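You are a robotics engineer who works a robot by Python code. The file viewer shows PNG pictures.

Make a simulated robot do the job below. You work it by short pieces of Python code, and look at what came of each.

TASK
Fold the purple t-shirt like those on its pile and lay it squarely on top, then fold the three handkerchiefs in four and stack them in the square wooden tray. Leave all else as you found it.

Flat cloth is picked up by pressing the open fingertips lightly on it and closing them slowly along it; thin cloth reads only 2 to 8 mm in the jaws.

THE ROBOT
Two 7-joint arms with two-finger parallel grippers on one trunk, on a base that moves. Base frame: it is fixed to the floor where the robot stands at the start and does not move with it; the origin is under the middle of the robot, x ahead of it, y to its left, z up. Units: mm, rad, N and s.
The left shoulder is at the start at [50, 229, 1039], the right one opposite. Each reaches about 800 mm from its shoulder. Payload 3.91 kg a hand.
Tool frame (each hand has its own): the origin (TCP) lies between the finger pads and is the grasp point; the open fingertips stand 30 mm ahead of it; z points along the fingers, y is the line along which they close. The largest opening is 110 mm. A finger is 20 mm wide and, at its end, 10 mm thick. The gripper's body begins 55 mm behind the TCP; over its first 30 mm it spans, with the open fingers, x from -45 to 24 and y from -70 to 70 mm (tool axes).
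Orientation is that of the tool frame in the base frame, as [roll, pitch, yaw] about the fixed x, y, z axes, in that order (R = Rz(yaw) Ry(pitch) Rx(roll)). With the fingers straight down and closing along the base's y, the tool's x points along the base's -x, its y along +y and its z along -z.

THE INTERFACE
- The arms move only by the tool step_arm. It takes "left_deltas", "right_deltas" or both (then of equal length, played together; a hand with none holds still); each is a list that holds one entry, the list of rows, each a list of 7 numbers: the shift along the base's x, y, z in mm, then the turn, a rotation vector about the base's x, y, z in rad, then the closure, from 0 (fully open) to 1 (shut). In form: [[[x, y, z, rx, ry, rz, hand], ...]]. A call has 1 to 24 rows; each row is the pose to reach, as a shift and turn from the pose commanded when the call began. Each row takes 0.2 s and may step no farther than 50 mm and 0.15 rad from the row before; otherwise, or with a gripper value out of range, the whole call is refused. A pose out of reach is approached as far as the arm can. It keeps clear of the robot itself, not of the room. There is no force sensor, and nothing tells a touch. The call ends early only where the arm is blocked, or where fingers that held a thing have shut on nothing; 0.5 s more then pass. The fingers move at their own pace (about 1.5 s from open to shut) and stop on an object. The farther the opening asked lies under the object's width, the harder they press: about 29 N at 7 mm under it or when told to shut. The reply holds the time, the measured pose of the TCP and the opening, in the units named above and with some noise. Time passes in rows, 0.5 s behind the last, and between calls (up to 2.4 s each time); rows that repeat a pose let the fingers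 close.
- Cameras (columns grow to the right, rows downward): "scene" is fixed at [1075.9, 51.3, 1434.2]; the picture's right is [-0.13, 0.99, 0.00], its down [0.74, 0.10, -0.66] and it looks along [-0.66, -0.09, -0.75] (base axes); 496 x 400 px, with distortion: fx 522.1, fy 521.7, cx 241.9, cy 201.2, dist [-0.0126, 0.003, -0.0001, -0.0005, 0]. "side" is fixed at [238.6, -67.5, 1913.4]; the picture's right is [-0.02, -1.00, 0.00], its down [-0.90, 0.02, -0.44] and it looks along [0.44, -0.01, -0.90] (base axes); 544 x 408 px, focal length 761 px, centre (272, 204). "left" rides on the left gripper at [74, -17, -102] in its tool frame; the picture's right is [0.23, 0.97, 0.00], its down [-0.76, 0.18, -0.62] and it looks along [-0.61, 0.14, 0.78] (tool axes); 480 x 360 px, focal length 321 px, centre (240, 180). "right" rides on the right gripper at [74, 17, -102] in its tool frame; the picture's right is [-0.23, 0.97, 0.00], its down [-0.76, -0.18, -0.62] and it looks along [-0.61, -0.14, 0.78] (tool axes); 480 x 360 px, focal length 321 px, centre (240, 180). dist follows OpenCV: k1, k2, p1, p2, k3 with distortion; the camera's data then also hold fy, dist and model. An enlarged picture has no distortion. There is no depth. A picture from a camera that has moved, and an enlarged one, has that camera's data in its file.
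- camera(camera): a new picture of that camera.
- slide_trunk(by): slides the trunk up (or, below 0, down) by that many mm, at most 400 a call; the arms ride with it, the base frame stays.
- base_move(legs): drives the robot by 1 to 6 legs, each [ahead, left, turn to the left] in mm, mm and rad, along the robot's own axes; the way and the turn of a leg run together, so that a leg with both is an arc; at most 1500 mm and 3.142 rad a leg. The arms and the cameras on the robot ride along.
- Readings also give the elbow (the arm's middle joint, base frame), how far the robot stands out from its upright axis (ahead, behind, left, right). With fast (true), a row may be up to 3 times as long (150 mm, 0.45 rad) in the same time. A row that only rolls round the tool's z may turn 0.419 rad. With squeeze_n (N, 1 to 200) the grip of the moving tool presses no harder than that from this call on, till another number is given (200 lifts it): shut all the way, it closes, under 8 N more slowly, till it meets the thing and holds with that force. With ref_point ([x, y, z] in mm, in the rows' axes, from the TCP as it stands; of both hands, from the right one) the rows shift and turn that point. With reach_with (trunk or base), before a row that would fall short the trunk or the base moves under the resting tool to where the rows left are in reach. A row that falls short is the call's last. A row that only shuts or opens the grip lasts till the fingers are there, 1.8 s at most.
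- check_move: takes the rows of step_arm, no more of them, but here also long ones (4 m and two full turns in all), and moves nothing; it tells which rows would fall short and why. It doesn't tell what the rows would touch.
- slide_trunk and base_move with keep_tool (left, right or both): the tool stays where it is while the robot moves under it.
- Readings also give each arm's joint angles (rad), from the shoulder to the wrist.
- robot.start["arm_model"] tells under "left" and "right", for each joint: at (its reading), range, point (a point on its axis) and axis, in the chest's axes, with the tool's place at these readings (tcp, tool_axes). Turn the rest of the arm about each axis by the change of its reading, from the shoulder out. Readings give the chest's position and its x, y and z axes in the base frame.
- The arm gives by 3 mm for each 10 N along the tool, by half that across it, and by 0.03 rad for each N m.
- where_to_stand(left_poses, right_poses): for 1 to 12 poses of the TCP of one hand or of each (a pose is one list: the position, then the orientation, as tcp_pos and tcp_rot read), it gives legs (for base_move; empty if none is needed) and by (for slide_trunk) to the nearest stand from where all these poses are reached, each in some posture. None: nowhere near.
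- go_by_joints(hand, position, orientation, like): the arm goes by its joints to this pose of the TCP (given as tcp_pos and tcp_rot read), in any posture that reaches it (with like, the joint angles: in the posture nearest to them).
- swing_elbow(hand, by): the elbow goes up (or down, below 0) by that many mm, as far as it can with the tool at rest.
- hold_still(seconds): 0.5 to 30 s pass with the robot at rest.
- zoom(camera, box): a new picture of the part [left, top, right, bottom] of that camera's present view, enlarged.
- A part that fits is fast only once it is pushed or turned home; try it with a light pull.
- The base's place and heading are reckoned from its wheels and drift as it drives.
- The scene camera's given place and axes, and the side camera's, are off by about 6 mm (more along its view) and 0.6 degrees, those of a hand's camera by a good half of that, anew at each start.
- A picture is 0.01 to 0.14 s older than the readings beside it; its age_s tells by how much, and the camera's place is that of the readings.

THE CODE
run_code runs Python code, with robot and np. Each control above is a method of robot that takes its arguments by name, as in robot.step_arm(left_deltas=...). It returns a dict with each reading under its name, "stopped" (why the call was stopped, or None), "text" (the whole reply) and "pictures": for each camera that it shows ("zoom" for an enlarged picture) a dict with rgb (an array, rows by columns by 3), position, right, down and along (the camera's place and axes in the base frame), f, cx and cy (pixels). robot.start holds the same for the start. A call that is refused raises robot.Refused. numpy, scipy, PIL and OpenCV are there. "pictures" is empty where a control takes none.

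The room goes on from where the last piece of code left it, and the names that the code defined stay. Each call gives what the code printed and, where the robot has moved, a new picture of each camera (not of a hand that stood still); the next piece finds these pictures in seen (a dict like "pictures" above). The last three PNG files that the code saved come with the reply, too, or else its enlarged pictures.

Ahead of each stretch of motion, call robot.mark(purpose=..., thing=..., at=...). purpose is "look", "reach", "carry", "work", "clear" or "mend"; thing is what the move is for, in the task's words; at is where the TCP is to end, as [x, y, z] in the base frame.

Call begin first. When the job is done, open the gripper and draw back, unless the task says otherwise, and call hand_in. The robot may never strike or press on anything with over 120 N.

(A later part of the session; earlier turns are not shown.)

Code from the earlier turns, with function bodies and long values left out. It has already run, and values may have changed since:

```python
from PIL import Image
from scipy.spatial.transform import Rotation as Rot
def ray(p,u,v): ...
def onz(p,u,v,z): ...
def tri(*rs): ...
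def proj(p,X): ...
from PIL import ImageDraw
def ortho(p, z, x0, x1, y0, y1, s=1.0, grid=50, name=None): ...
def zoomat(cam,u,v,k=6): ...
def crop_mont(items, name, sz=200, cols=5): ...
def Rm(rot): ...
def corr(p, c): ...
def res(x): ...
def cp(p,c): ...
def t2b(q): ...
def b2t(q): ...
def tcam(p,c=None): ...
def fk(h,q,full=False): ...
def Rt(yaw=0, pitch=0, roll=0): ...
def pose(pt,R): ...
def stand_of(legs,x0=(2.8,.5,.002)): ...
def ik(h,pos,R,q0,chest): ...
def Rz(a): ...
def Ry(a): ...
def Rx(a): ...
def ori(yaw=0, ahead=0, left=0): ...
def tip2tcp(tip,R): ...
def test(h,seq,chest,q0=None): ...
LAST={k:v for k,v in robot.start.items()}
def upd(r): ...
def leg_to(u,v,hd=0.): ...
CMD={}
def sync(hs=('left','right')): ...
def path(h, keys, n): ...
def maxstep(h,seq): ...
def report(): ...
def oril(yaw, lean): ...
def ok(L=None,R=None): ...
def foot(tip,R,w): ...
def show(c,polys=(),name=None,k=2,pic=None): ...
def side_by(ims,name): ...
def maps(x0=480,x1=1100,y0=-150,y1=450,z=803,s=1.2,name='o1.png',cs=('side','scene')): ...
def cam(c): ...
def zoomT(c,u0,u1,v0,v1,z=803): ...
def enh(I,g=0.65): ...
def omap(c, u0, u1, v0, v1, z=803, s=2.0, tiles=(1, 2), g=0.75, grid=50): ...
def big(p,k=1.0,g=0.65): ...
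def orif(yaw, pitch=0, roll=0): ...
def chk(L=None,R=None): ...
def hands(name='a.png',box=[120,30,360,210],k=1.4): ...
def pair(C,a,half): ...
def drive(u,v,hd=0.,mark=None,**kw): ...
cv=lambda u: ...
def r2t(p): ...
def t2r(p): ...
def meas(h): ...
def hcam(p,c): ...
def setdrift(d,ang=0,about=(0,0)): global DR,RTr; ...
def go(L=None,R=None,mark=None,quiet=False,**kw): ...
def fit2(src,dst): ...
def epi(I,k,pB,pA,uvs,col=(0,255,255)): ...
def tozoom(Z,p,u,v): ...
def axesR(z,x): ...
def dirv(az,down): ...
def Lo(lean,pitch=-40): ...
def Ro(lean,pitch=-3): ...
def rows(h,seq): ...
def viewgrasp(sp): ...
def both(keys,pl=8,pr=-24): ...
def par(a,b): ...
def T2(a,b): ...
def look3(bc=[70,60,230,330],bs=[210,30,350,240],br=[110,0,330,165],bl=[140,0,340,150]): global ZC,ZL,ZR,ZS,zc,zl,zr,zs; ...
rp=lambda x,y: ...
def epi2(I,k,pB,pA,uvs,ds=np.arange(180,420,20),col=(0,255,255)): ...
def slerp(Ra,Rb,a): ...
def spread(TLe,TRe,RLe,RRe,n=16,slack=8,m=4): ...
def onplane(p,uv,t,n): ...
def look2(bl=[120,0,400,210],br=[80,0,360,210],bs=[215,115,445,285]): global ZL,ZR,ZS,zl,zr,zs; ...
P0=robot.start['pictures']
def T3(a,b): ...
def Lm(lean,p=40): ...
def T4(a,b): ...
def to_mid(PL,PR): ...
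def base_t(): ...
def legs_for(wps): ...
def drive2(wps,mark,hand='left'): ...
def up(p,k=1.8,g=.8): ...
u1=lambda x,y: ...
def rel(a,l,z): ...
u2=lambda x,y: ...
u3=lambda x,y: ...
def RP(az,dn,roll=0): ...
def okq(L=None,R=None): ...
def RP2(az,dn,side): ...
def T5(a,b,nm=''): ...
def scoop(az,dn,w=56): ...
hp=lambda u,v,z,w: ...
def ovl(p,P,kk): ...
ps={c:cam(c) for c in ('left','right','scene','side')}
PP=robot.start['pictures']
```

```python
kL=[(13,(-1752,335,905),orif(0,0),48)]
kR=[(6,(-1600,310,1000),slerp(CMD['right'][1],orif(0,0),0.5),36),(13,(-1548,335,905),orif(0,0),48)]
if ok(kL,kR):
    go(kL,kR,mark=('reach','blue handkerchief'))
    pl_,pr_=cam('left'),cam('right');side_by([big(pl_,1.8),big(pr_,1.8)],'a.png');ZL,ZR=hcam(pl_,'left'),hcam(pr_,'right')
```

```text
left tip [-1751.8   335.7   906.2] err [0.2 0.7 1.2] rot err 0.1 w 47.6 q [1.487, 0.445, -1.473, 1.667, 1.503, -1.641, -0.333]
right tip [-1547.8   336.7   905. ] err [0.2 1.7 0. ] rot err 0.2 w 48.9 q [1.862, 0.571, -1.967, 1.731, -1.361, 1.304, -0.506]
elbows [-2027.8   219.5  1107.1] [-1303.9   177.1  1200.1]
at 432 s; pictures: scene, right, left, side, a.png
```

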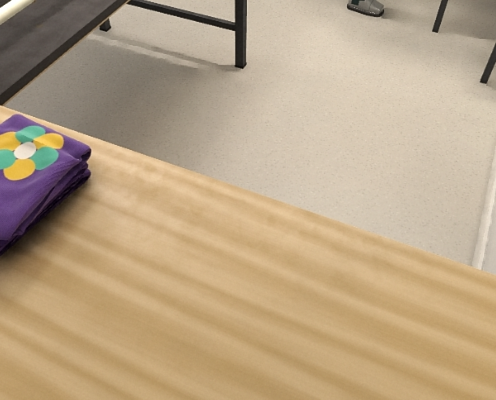

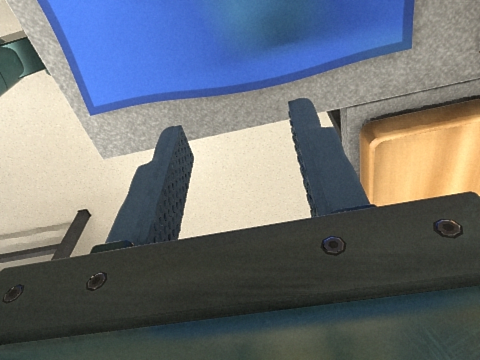

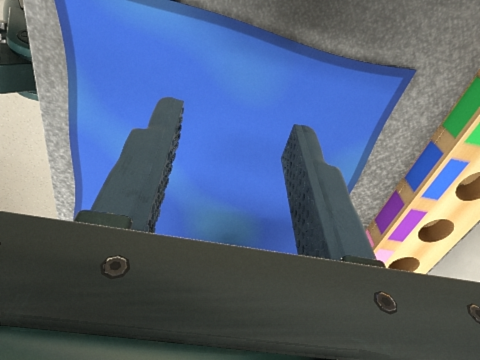

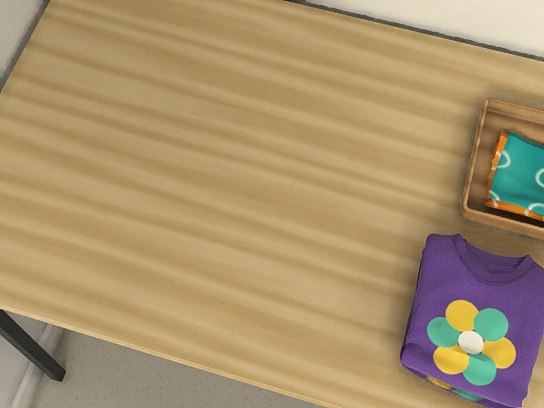

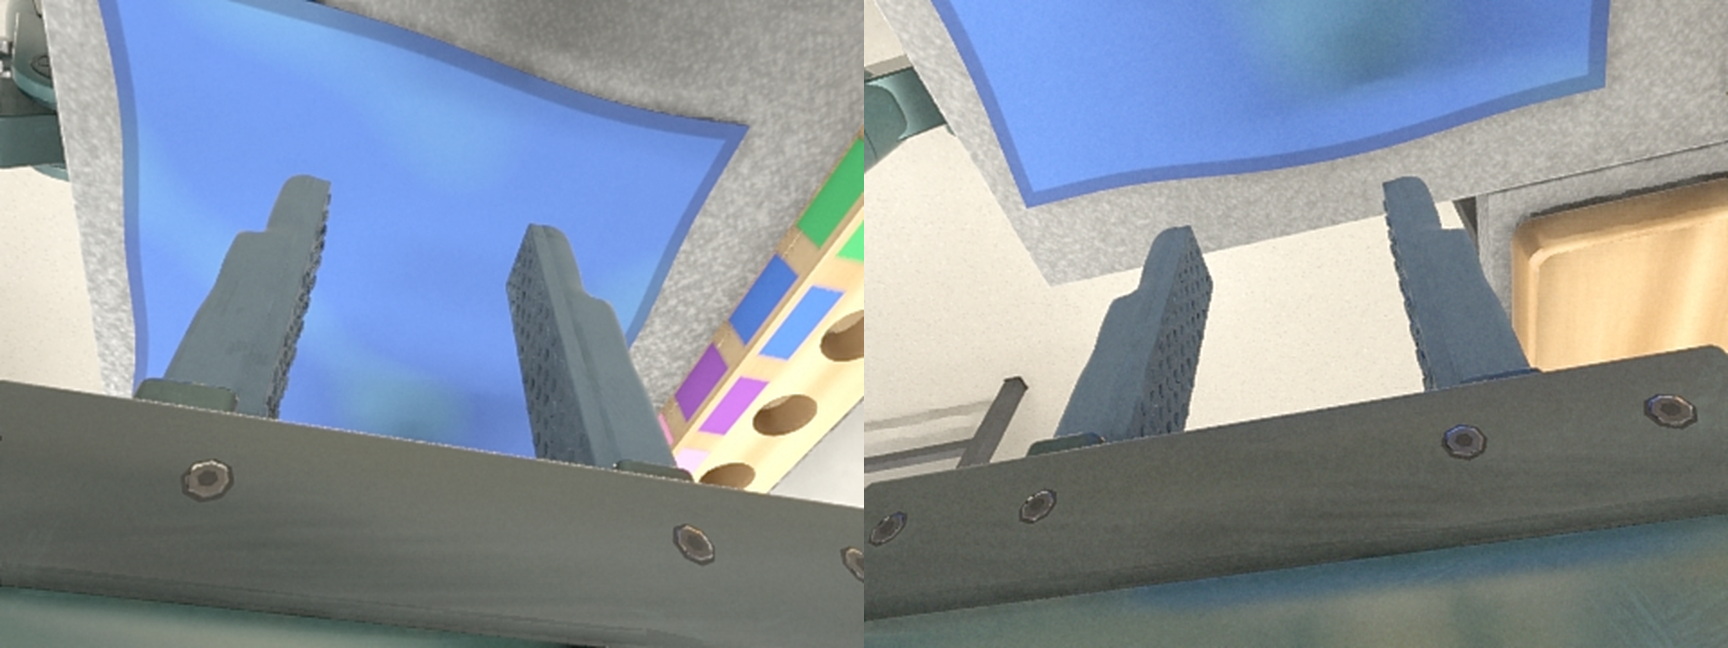

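```python
k=1.8
Z0=hcam(ps['left'],'left');Z1=hcam(ps['right'],'right')
print(tri(ray(Z0,289/k,116/k),ray(ZL,748/k,126/k)))
print(tri(ray(Z1,(1386-864)/k,209/k),ray(ZL,748/k,126/k),ray(Z0,289/k,116/k)))
for z in(801,):
    print('FL',onz(ZL,748/k,126/k,z),'NR',onz(ZR,(1027-864)/k,207/k,z),'FR',onz(ZR,(1604-864)/k,87/k,z))
    print('near edge L',[onz(ZL,a/k,b/k,z).round() for a,b in((99,2),(120,100),(124,220),(135,370))])
    print('far edge L',[onz(ZL,a/k,b/k,z).round() for a,b in((700,205),(660,290),(637,340))])
    print('left edge',[onz(ZL,a/k,b/k,z).round() for a,b in((320,2),(450,42),(600,100))])
    print('right edge',[onz(ZR,(a-864)/k,b/k,z).round() for a,b in((1150,183),(1300,165),(1450,125))])
    print('near edge R',[onz(ZR,(a-864)/k,b/k,z).round() for a,b in((933,2),(975,90))],'far R',onz(ZR,(1610-864)/k,3/k,z))
    print('table corner',onz(ZR,(1052-864)/k,286/k,800))
```

```text
(array([-1770.7,   466.5,   797.2]), [0.1, 0.1])
(array([-1771.3,   464.2,   799.9]), [0.4, 0.6, 0.2])
FL [-1771.6   464.1   801. ] NR [-1532.6   209.8   801. ] FR [-1526.8   458.4   801. ]
near edge L [array([-1759.,   214.,   801.]), array([-1725.,   218.,   801.]), array([-1670.,   215.,   801.]), array([-1575.,   212.,   801.])]
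far edge L [array([-1735.,   463.,   801.]), array([-1689.,   467.,   801.]), array([-1657.,   471.,   801.])]
left edge [array([-1777.,   291.,   801.]), array([-1775.,   339.,   801.]), array([-1768.,   402.,   801.])]
right edge [array([-1531.,   268.,   801.]), array([-1523.,   334.,   801.]), array([-1526.,   398.,   801.])]
near edge R [array([-1615.,   219.,   801.]), array([-1584.,   216.,   801.])] far R [-1557.3   457.8   801. ]
table corner [-1490.    199.1   800. ]
at 432 s; pictures: none, as the robot has not moved
```

```python
kL=[(4,(-1750,338,815),None,44),(7,(-1750,338,799.5),None,None)]
kR=[(4,(-1551,335,815),None,44),(7,(-1551,335,797.5),None,None)]
if ok(kL,kR):
    go(kL,kR,mark=('reach','blue handkerchief'))
    hands()
```

```text
left tip [-1749.4   338.7   800.8] err [0.6 0.7 1.3] rot err 0.2 w 44.7 q [1.328, 0.419, -1.587, 1.587, 1.349, -1.463, -0.367]
right tip [-1551.5   336.6   797.6] err [-0.5  1.6  0.1] rot err 0.2 w 42.9 q [1.672, 0.508, -2.066, 1.662, -1.517, 1.121, -0.471]
elbows [-2021.    214.4  1058.1] [-1319.4   195.2  1147. ]
at 434 s; pictures: scene, right, left, side, a.png
```

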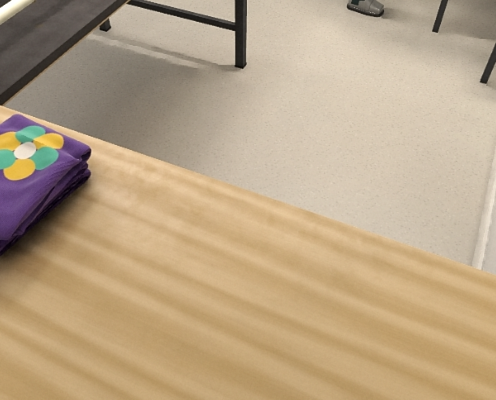

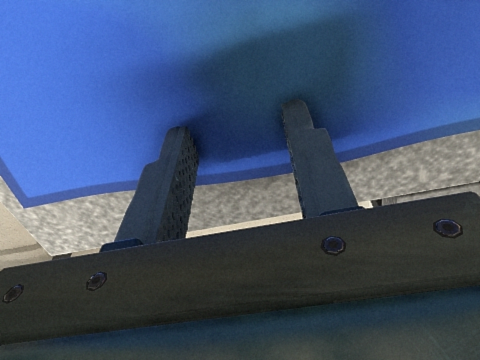

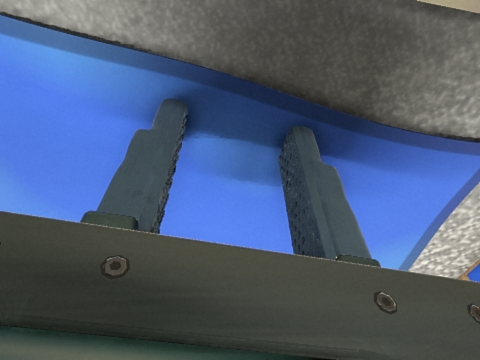

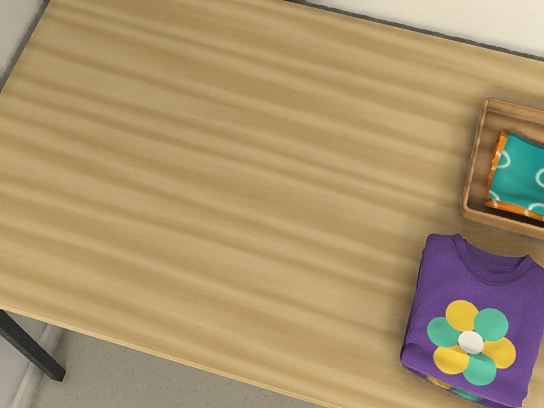

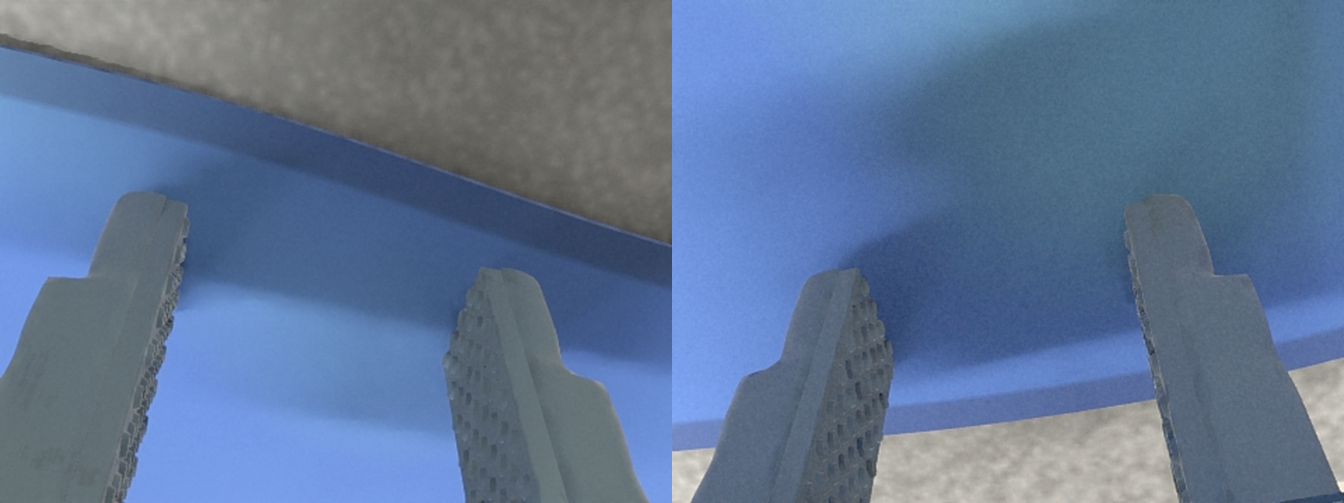

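```python
go([(2,(-1750,338,796.5),None,None)],[(2,(-1551,335,794.5),None,None)],mark=('reach','blue handkerchief'))
hands()
```

```text
left tip [-1749.4   338.8   800.8] err [0.6 0.8 4.3] rot err 0.3 w 44.5 q [1.326, 0.417, -1.585, 1.583, 1.349, -1.461, -0.368]
right tip [-1551.4   336.7   797.5] err [-0.4  1.7  3. ] rot err 0.2 w 42.9 q [1.67, 0.506, -2.066, 1.658, -1.518, 1.119, -0.473]
elbows [-2021.    214.4  1058.1] [-1320.7   196.   1147.1]
at 434 s; pictures: scene, side, a.png
```

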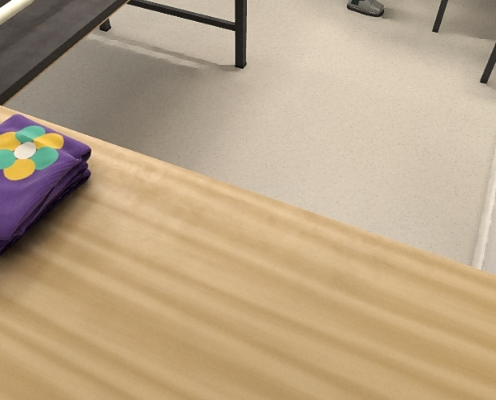

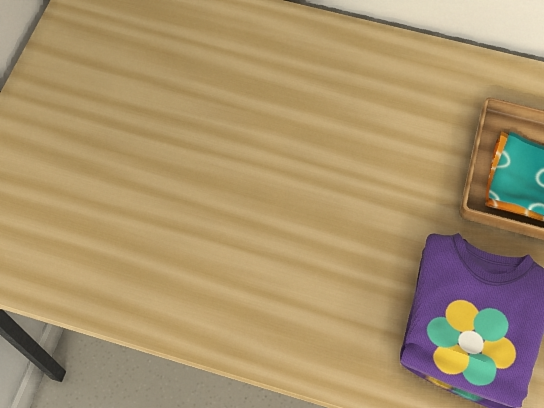

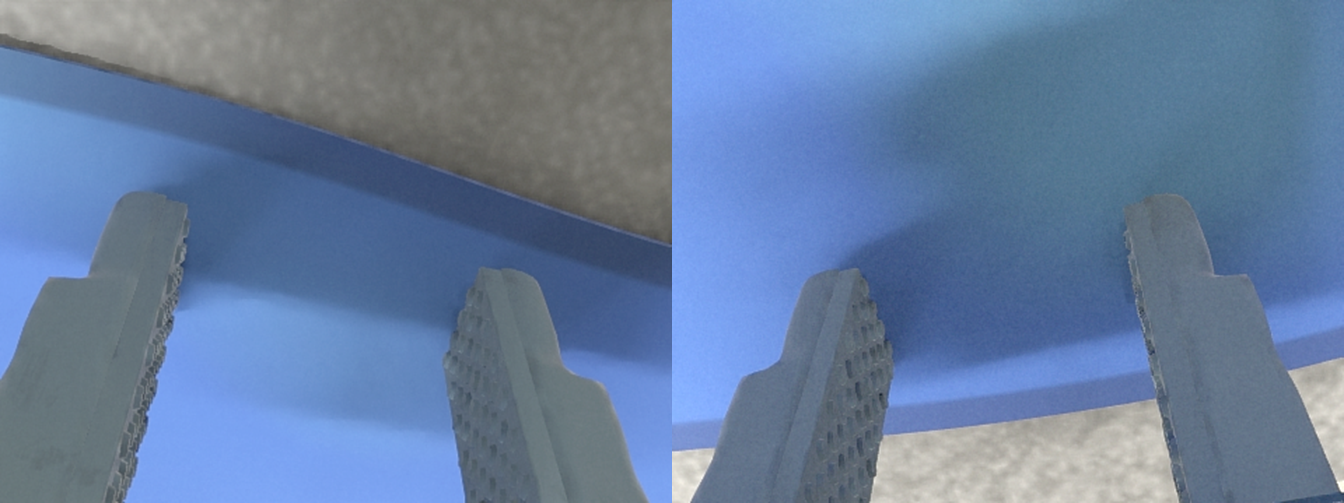

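```python
go([(5,(-1750,338,797.3),None,14),(7,(-1750,338,799.5),None,0),(9,None,None,0)],[(5,(-1551,335,795.3),None,14),(7,(-1551,335,797.5),None,0),(9,None,None,0)],mark=('reach','blue handkerchief'))
pl_,pr_=cam('left'),cam('right');side_by([big(pl_,1.8),big(pr_,1.8)],'a.png')
```

```text
left tip [-1749.1   338.5   800.7] err [0.9 0.5 1.2] rot err 0.4 w 0.0 q [1.326, 0.421, -1.583, 1.588, 1.349, -1.459, -0.37]
right tip [-1551.9   336.9   797.4] err [-0.9  1.9 -0.1] rot err 0.2 w 0.0 q [1.67, 0.51, -2.063, 1.66, -1.517, 1.119, -0.476]
elbows [-2021.    214.4  1058.1] [-1319.5   195.3  1147.1]
at 437 s; pictures: scene, right, left, side, a.png
```

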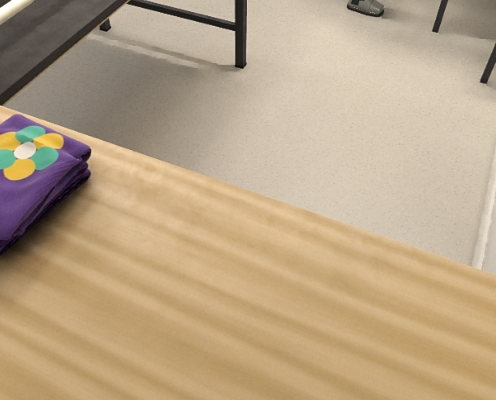

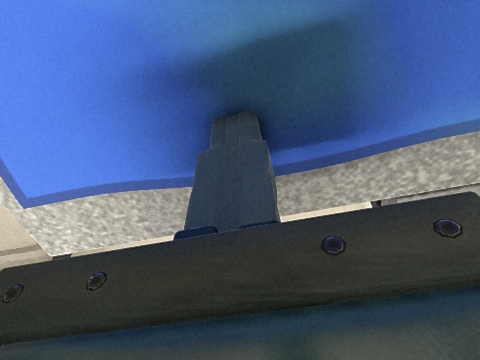

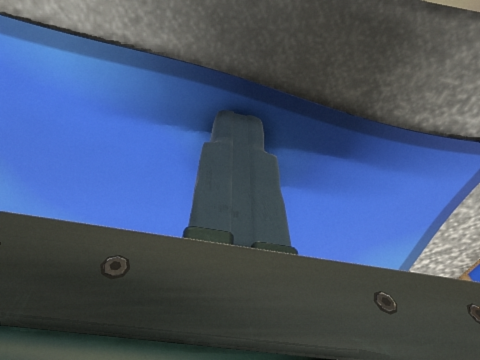

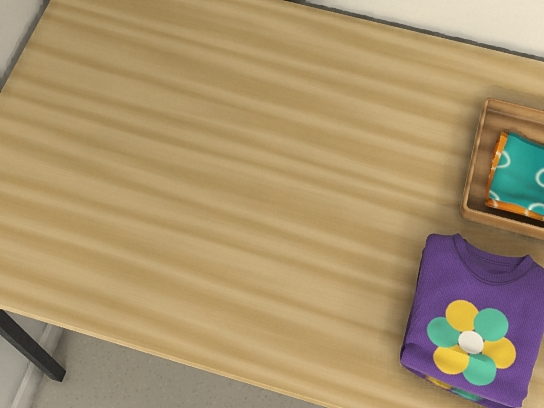

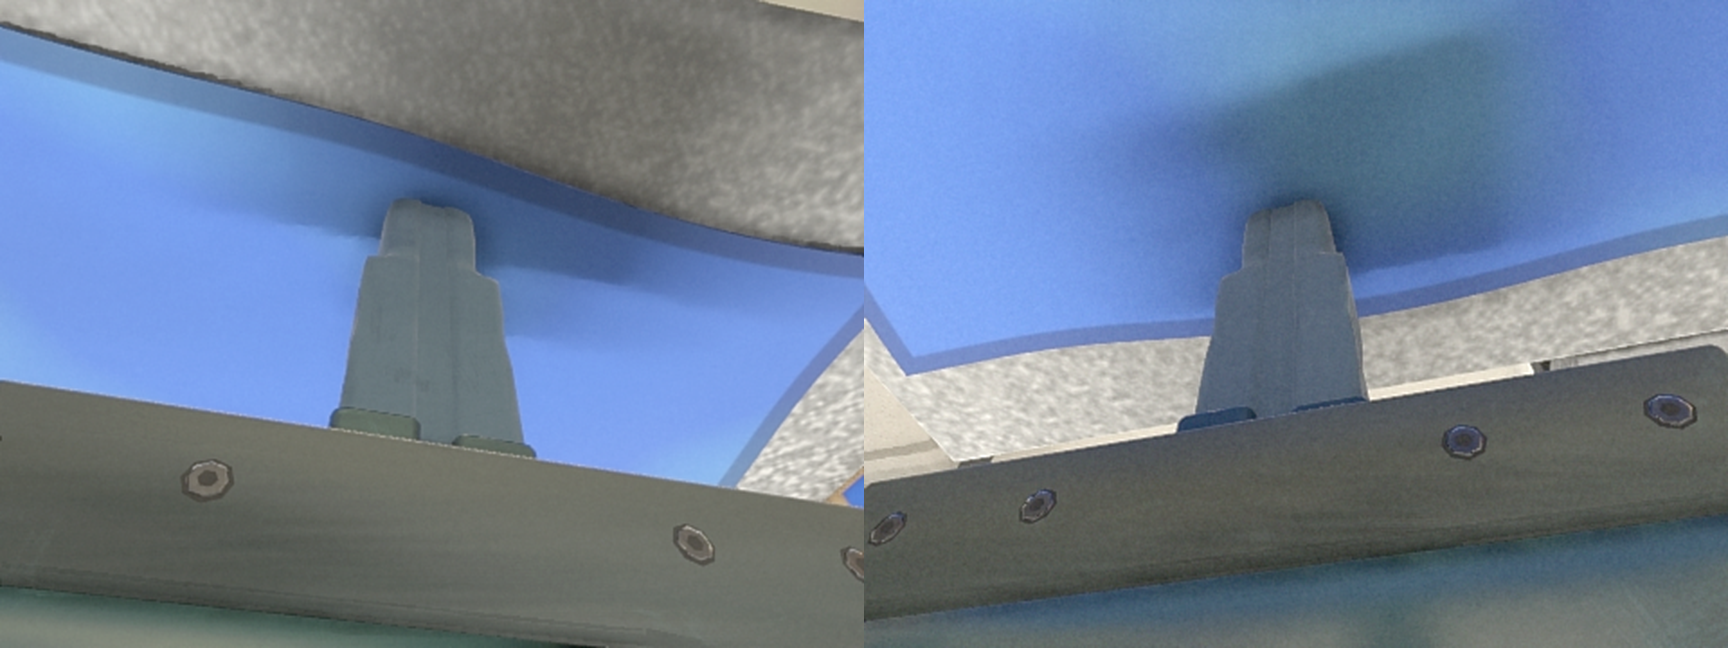

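```python
import os,glob
print(os.getcwd(),sorted(glob.glob('*'))[:80])
G=dict(globals());pics=[]
def ispic(x): return isinstance(x,dict) and 'rgb' in x
for n_,v_ in G.items():
    if ispic(v_): pics.append((n_,v_))
    elif isinstance(v_,dict):
        for kk,vv in v_.items():
            if ispic(vv): pics.append((f'{n_}[{kk}]',vv))
            elif isinstance(vv,dict) and kk=='pictures':
                for k2,v2 in vv.items():
                    if ispic(v2): pics.append((f'{n_}.{k2}',v2))
    elif isinstance(v_,(list,tuple)):
        for i,vv in enumerate(v_):
            if ispic(vv): pics.append((f'{n_}[{i}]',vv))
seen_ids=set();U=[]
for n_,p in pics:
    h_=hash(np.asarray(p['rgb']).tobytes())
    if h_ in seen_ids: continue
    seen_ids.add(h_);U.append((n_,p))
print(len(U),[n_ for n_,_ in U])
```

```text
/workdir/runs/start0 ['a.png', 'b.png', 'c.png', 'm1.png', 'm2.png', 'now.json', 'o1.png', 'o2.png', 'o_scene.png', 'o_side.png', 'pics', 'printed.txt', 'scene2.png', 'side2.png', 'z.png']
52 ['seen[scene]', 'seen[right]', 'seen[left]', 'seen[side]', 'z1', 'z2', 'z3', 'P', 'q', 'S', 'Sc', 'St', 'LAST.right', 'LAST.left', 'LAST.side', 'Lt', 'Rr', 'Sc2', 'za', 'zb', 'zc', 'pl2', 'zs', 'Zs', 'zl', 'Zc', 'S1', 'Zl', 'zs2', 'zc2', 'zr', 'Zr', 'pc', 'ps[left]', 'ps[right]', 'ps[scene]', 'ps[side]', 'pl_', 'pr_', 'zc0', 'ZL', 'B', 'ZR', 'SL', 'SR', 'zr2', 'z4', 'z5', 'z6', 'z7', 'z8', 'zr0']
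at 437 s; pictures: none, as the robot has not moved
```

```python
fs=sorted(glob.glob('pics/*.png'),key=os.path.getmtime);print(len(fs));print([os.path.basename(f) for f in fs[-260:]])
```

```text
989
['587_zoom.png', '605_scene.png', '855_scene.png', '117_zoom.png', '124_right.png', '592_right.png', '716_left.png', '591_zoom.png', '274_zoom.png', '471_zoom.png', '887_side.png', '805_scene.png', '758_left.png', '686_zoom.png', '282_left.png', '228_left.png', '369_right.png', '394_left.png', '030_zoom.png', '507_zoom.png', '466_right.png', '915_left.png', '868_right.png', '398_zoom.png', '777_zoom.png', '861_zoom.png', '551_zoom.png', '595_right.png', '640_right.png', '692_zoom.png', '475_right.png', '522_side.png', '732_scene.png', '474_left.png', '643_right.png', '421_scene.png', '239_side.png', '903_side.png', '627_right.png', '225_side.png', '785_zoom.png', '524_side.png', '432_left.png', '393_zoom.png', '242_zoom.png', '495_left.png', '367_zoom.png', '346_zoom.png', '332_side.png', '545_right.png', '695_zoom.png', '318_zoom.png', '421_left.png', '745_side.png', '185_left.png', '530_scene.png', '092_left.png', '431_zoom.png', '147_side.png', '887_right.png', '576_scene.png', '262_side.png', '708_zoom.png', '506_side.png', '139_zoom.png', '038_zoom.png', '720_zoom.png', '084_side.png', '225_scene.png', '925_side.png', '596_zoom.png', '375_left.png', '434_right.png', '273_left.png', '045_side.png', '006_zoom.png', '387_right.png', '116_side.png', '376_zoom.png', '412_left.png', '635_right.png', '555_zoom.png', '360_zoom.png', '432_right.png', '719_zoom.png', '338_right.png', '583_zoom.png', '763_zoom.png', '491_left.png', '581_zoom.png', '138_side.png', '660_zoom.png', '732_right.png', '089_left.png', '214_left.png', '412_side.png', '790_right.png', '299_zoom.png', '715_zoom.png',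 '480_scene.png', '925_left.png', '421_side.png', '328_right.png', '744_zoom.png', '364_zoom.png', '119_zoom.png', '445_side.png', '801_right.png', '163_scene.png', '429_zoom.png', '620_zoom.png', '860_right.png', '177_side.png', '923_zoom.png', '276_left.png', '108_side.png', '320_right.png', '796_left.png', '362_side.png', '671_left.png', '453_zoom.png', '024_zoom.png', '925_right.png', '273_side.png', '653_side.png', '608_zoom.png', '579_scene.png', '010_zoom.png', '846_side.png', '872_left.png', '234_left.png', '124_left.png', '421_right.png', '389_zoom.png', '514_zoom.png', '667_zoom.png', '394_right.png', '524_left.png', '397_scene.png', '401_zoom.png', '898_zoom.png', '188_scene.png', '653_scene.png', '723_side.png', '903_left.png', '722_zoom.png', '013_zoom.png', '627_scene.png', '700_zoom.png', '592_left.png', '146_right.png', '397_side.png', '430_scene.png', '304_side.png', '881_right.png', '860_scene.png', '025_zoom.png', '872_right.png', '243_side.png', '306_zoom.png', '301_zoom.png', '132_zoom.png', '877_scene.png', '316_side.png', '466_left.png', '003_zoom.png', '203_scene.png', '548_side.png', '701_scene.png', '146_scene.png', '635_scene.png', '597_zoom.png', '343_scene.png', '445_right.png', '773_side.png', '368_zoom.png', '417_side.png', '338_scene.png', '293_left.png', '629_left.png', '180_zoom.png', '028_zoom.png', '303_side.png', '568_zoom.png', '545_left.png', '770_zoom.png', '794_left.png', '860_side.png', '456_left.png', '296_scene.png', '017_zoom.png', '408_scene.png', '203_right.png', '170_scene.png', '784_right.png', '887_left.png', '228_scene.png', '034_zoom.png', '002_zoom.png', '635_side.png', '790_left.png', '162_zoom.png', '601_scene.png', '098_scene.png', '324_zoom.png', '279_zoom.png', '198_zoom.png', '671_right.png', '745_left.png', '880_left.png',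 '678_right.png', '202_zoom.png', '499_zoom.png', '019_zoom.png', '209_zoom.png', '213_zoom.png', '846_scene.png', '026_zoom.png', '592_scene.png', '355_zoom.png', '665_side.png', '601_right.png', '185_scene.png', '225_left.png', '015_zoom.png', '627_side.png', '473_zoom.png', '178_zoom.png', '844_zoom.png', '644_zoom.png', '397_left.png', '661_right.png', '305_zoom.png', '586_zoom.png', '267_side.png', '758_scene.png', '203_left.png', '797_zoom.png', '482_right.png', '000_side.png', '851_side.png', '102_side.png', '313_right.png', '530_right.png', '833_zoom.png', '732_side.png', '931_left.png', '906_scene.png', '877_side.png', '045_right.png', '031_zoom.png', '084_left.png', '445_scene.png', '933_scene.png', '835_right.png', '840_scene.png', '503_side.png', '238_right.png', '123_zoom.png', '671_scene.png']
at 437 s; pictures: none, as the robot has not moved
```

```python
fs=sorted(glob.glob('pics/*.png'))
sel=[f for f in fs if int(os.path.basename(f)[:3])>=745 and ('left' in f or 'right' in f or 'zoom' in f)]
print(len(sel))
def sheet(fl,name,w=240,h=180,nc=8):
    nr=int(np.ceil(len(fl)/nc));M=Image.new('RGB',(w*nc,h*nr));d=ImageDraw.Draw(M)
    for i,f in enumerate(fl):
        I=Image.open(f).convert('RGB');I.thumbnail((w,h));M.paste(I,(i%nc*w,i//nc*h));d.rectangle([i%nc*w,i//nc*h,i%nc*w+62,i//nc*h+11],fill=(0,0,0));d.text((i%nc*w+1,i//nc*h),os.path.basename(f)[:-4],fill=(255,255,0))
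    M.save(name)
n=len(sel);m=int(np.ceil(n/3))
for i,nm in enumerate('abc'): sheet(sel[i*m:(i+1)*m],nm+'.png')
```

```text
126
at 437 s; pictures: a.png, b.png, c.png
```

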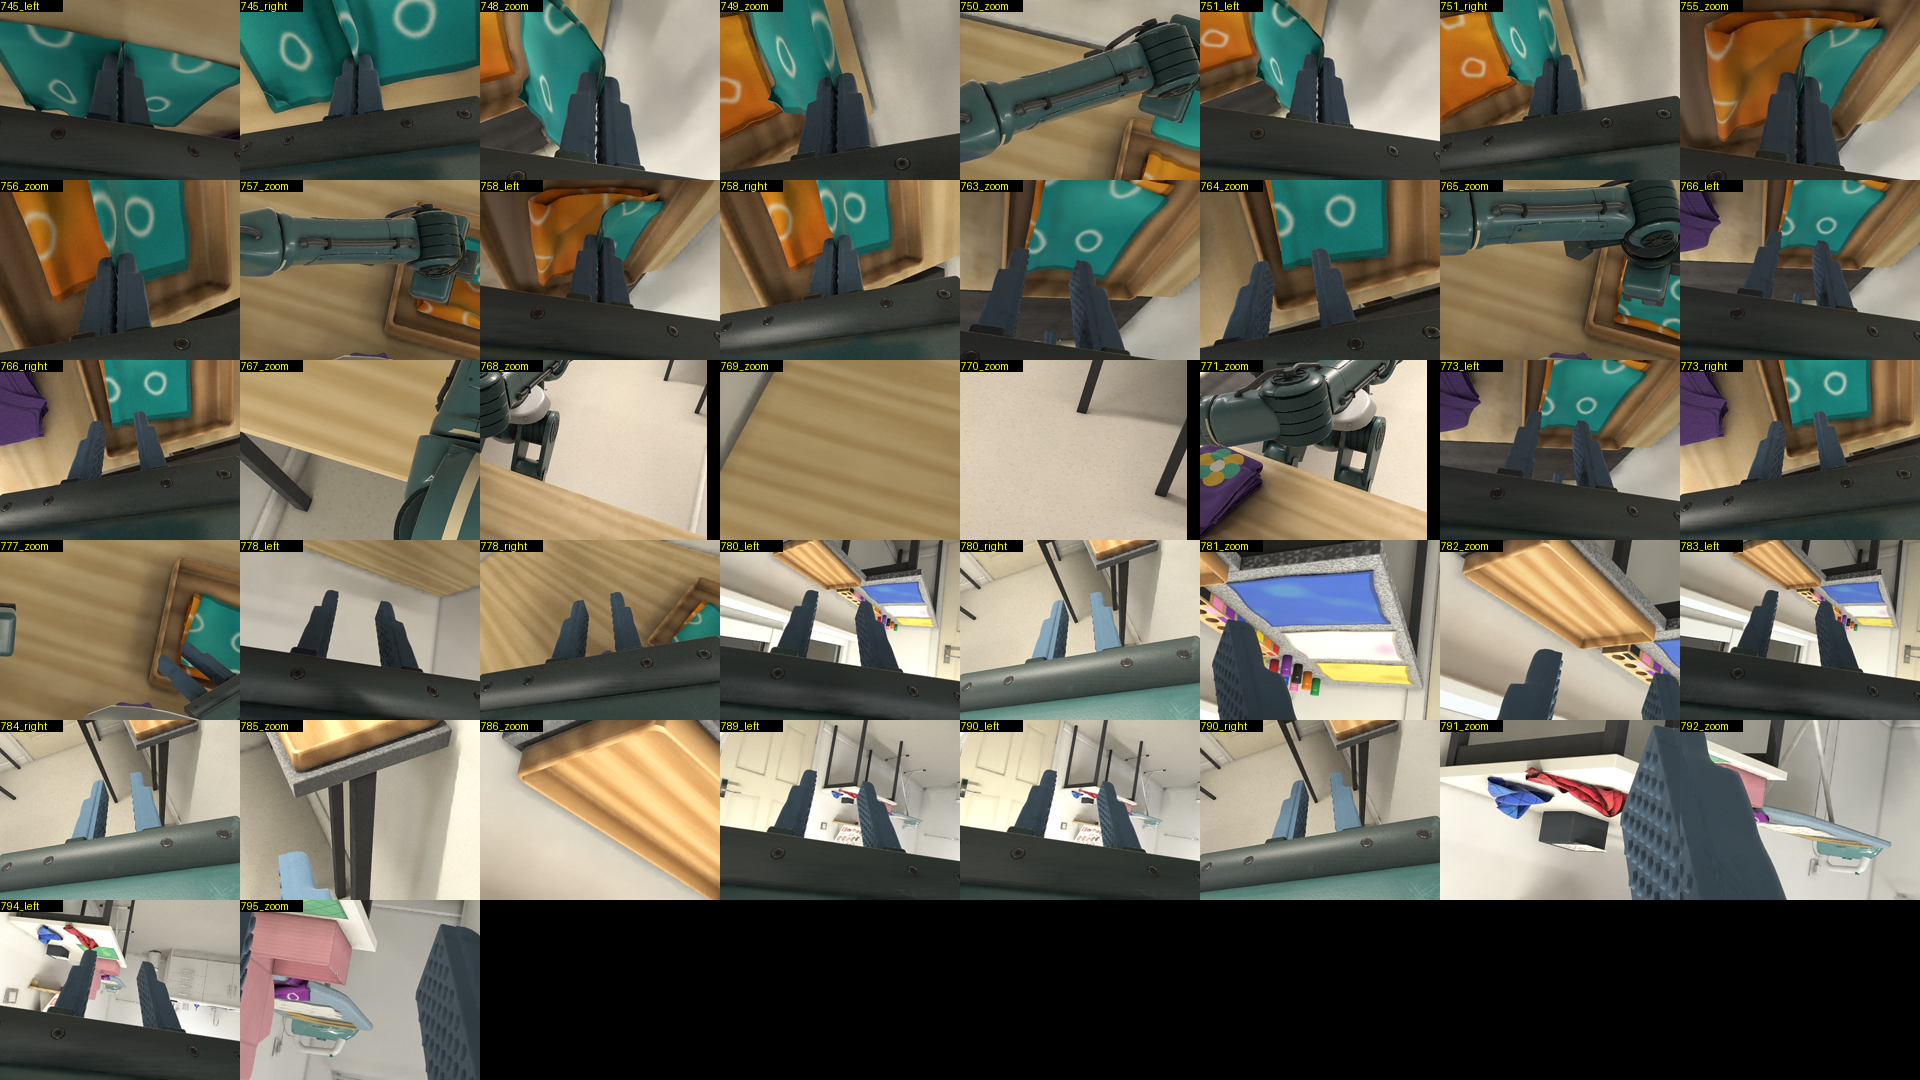

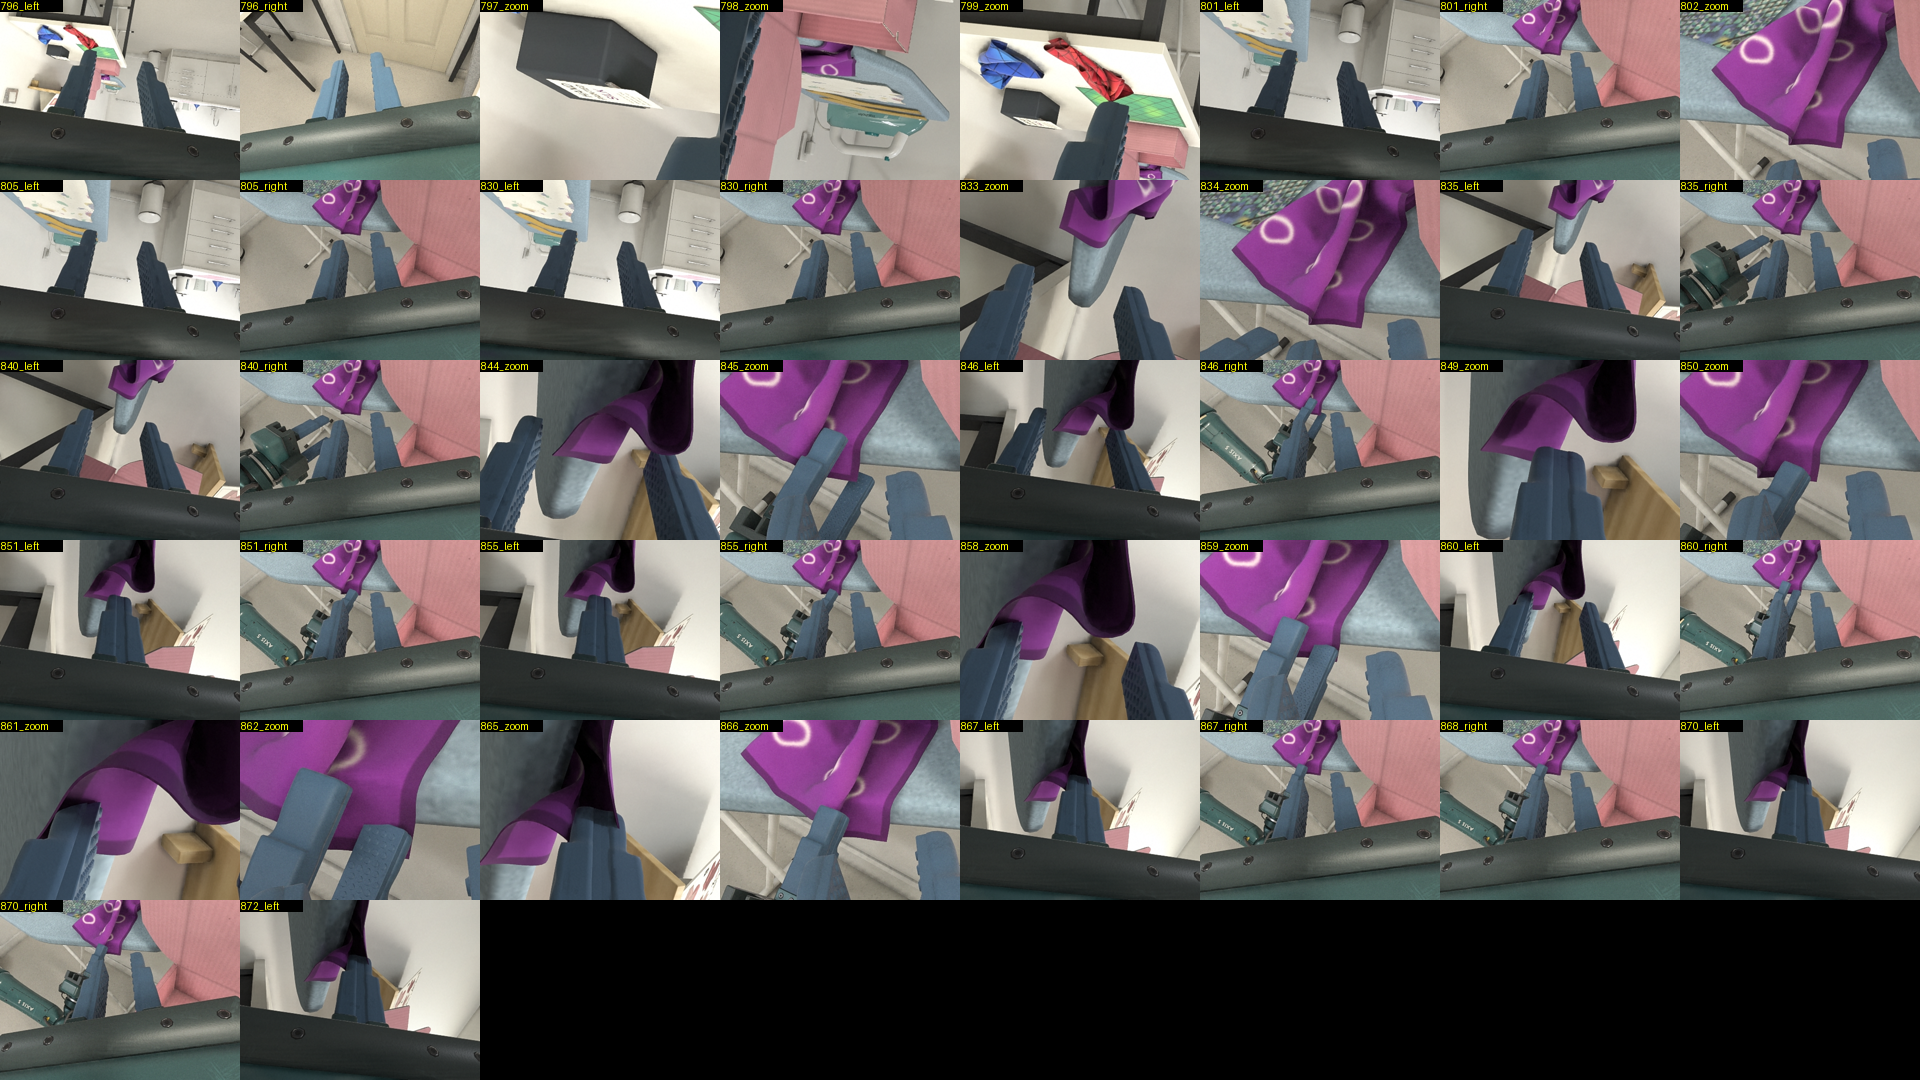

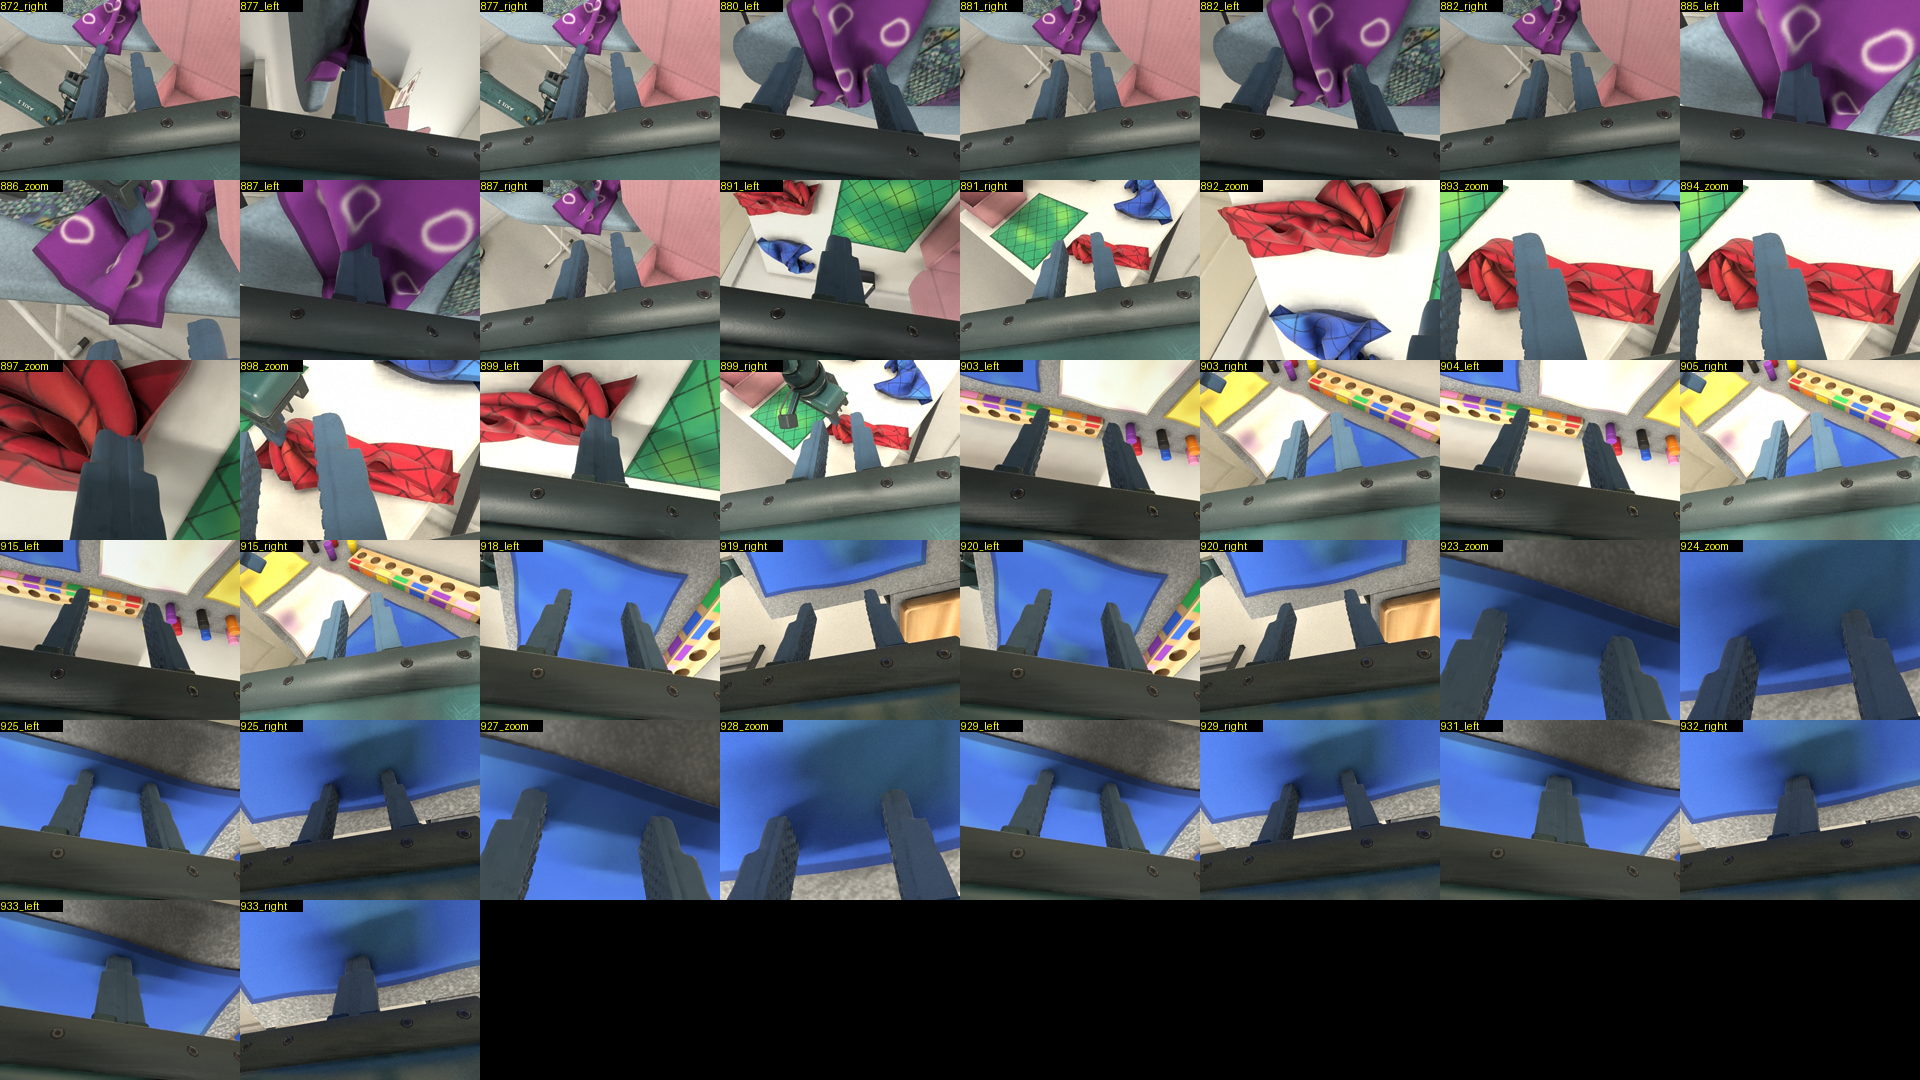

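```python
sel=[f for f in fs if int(os.path.basename(f)[:3])<745 and ('left' in f or 'right' in f)]
print(len(sel))
n=len(sel);m=int(np.ceil(n/3))
for i,nm in enumerate('abc'): sheet(sel[i*m:(i+1)*m],nm+'.png',w=200,h=150,nc=10)
```

```text
213
at 437 s; pictures: a.png, b.png, c.png
```

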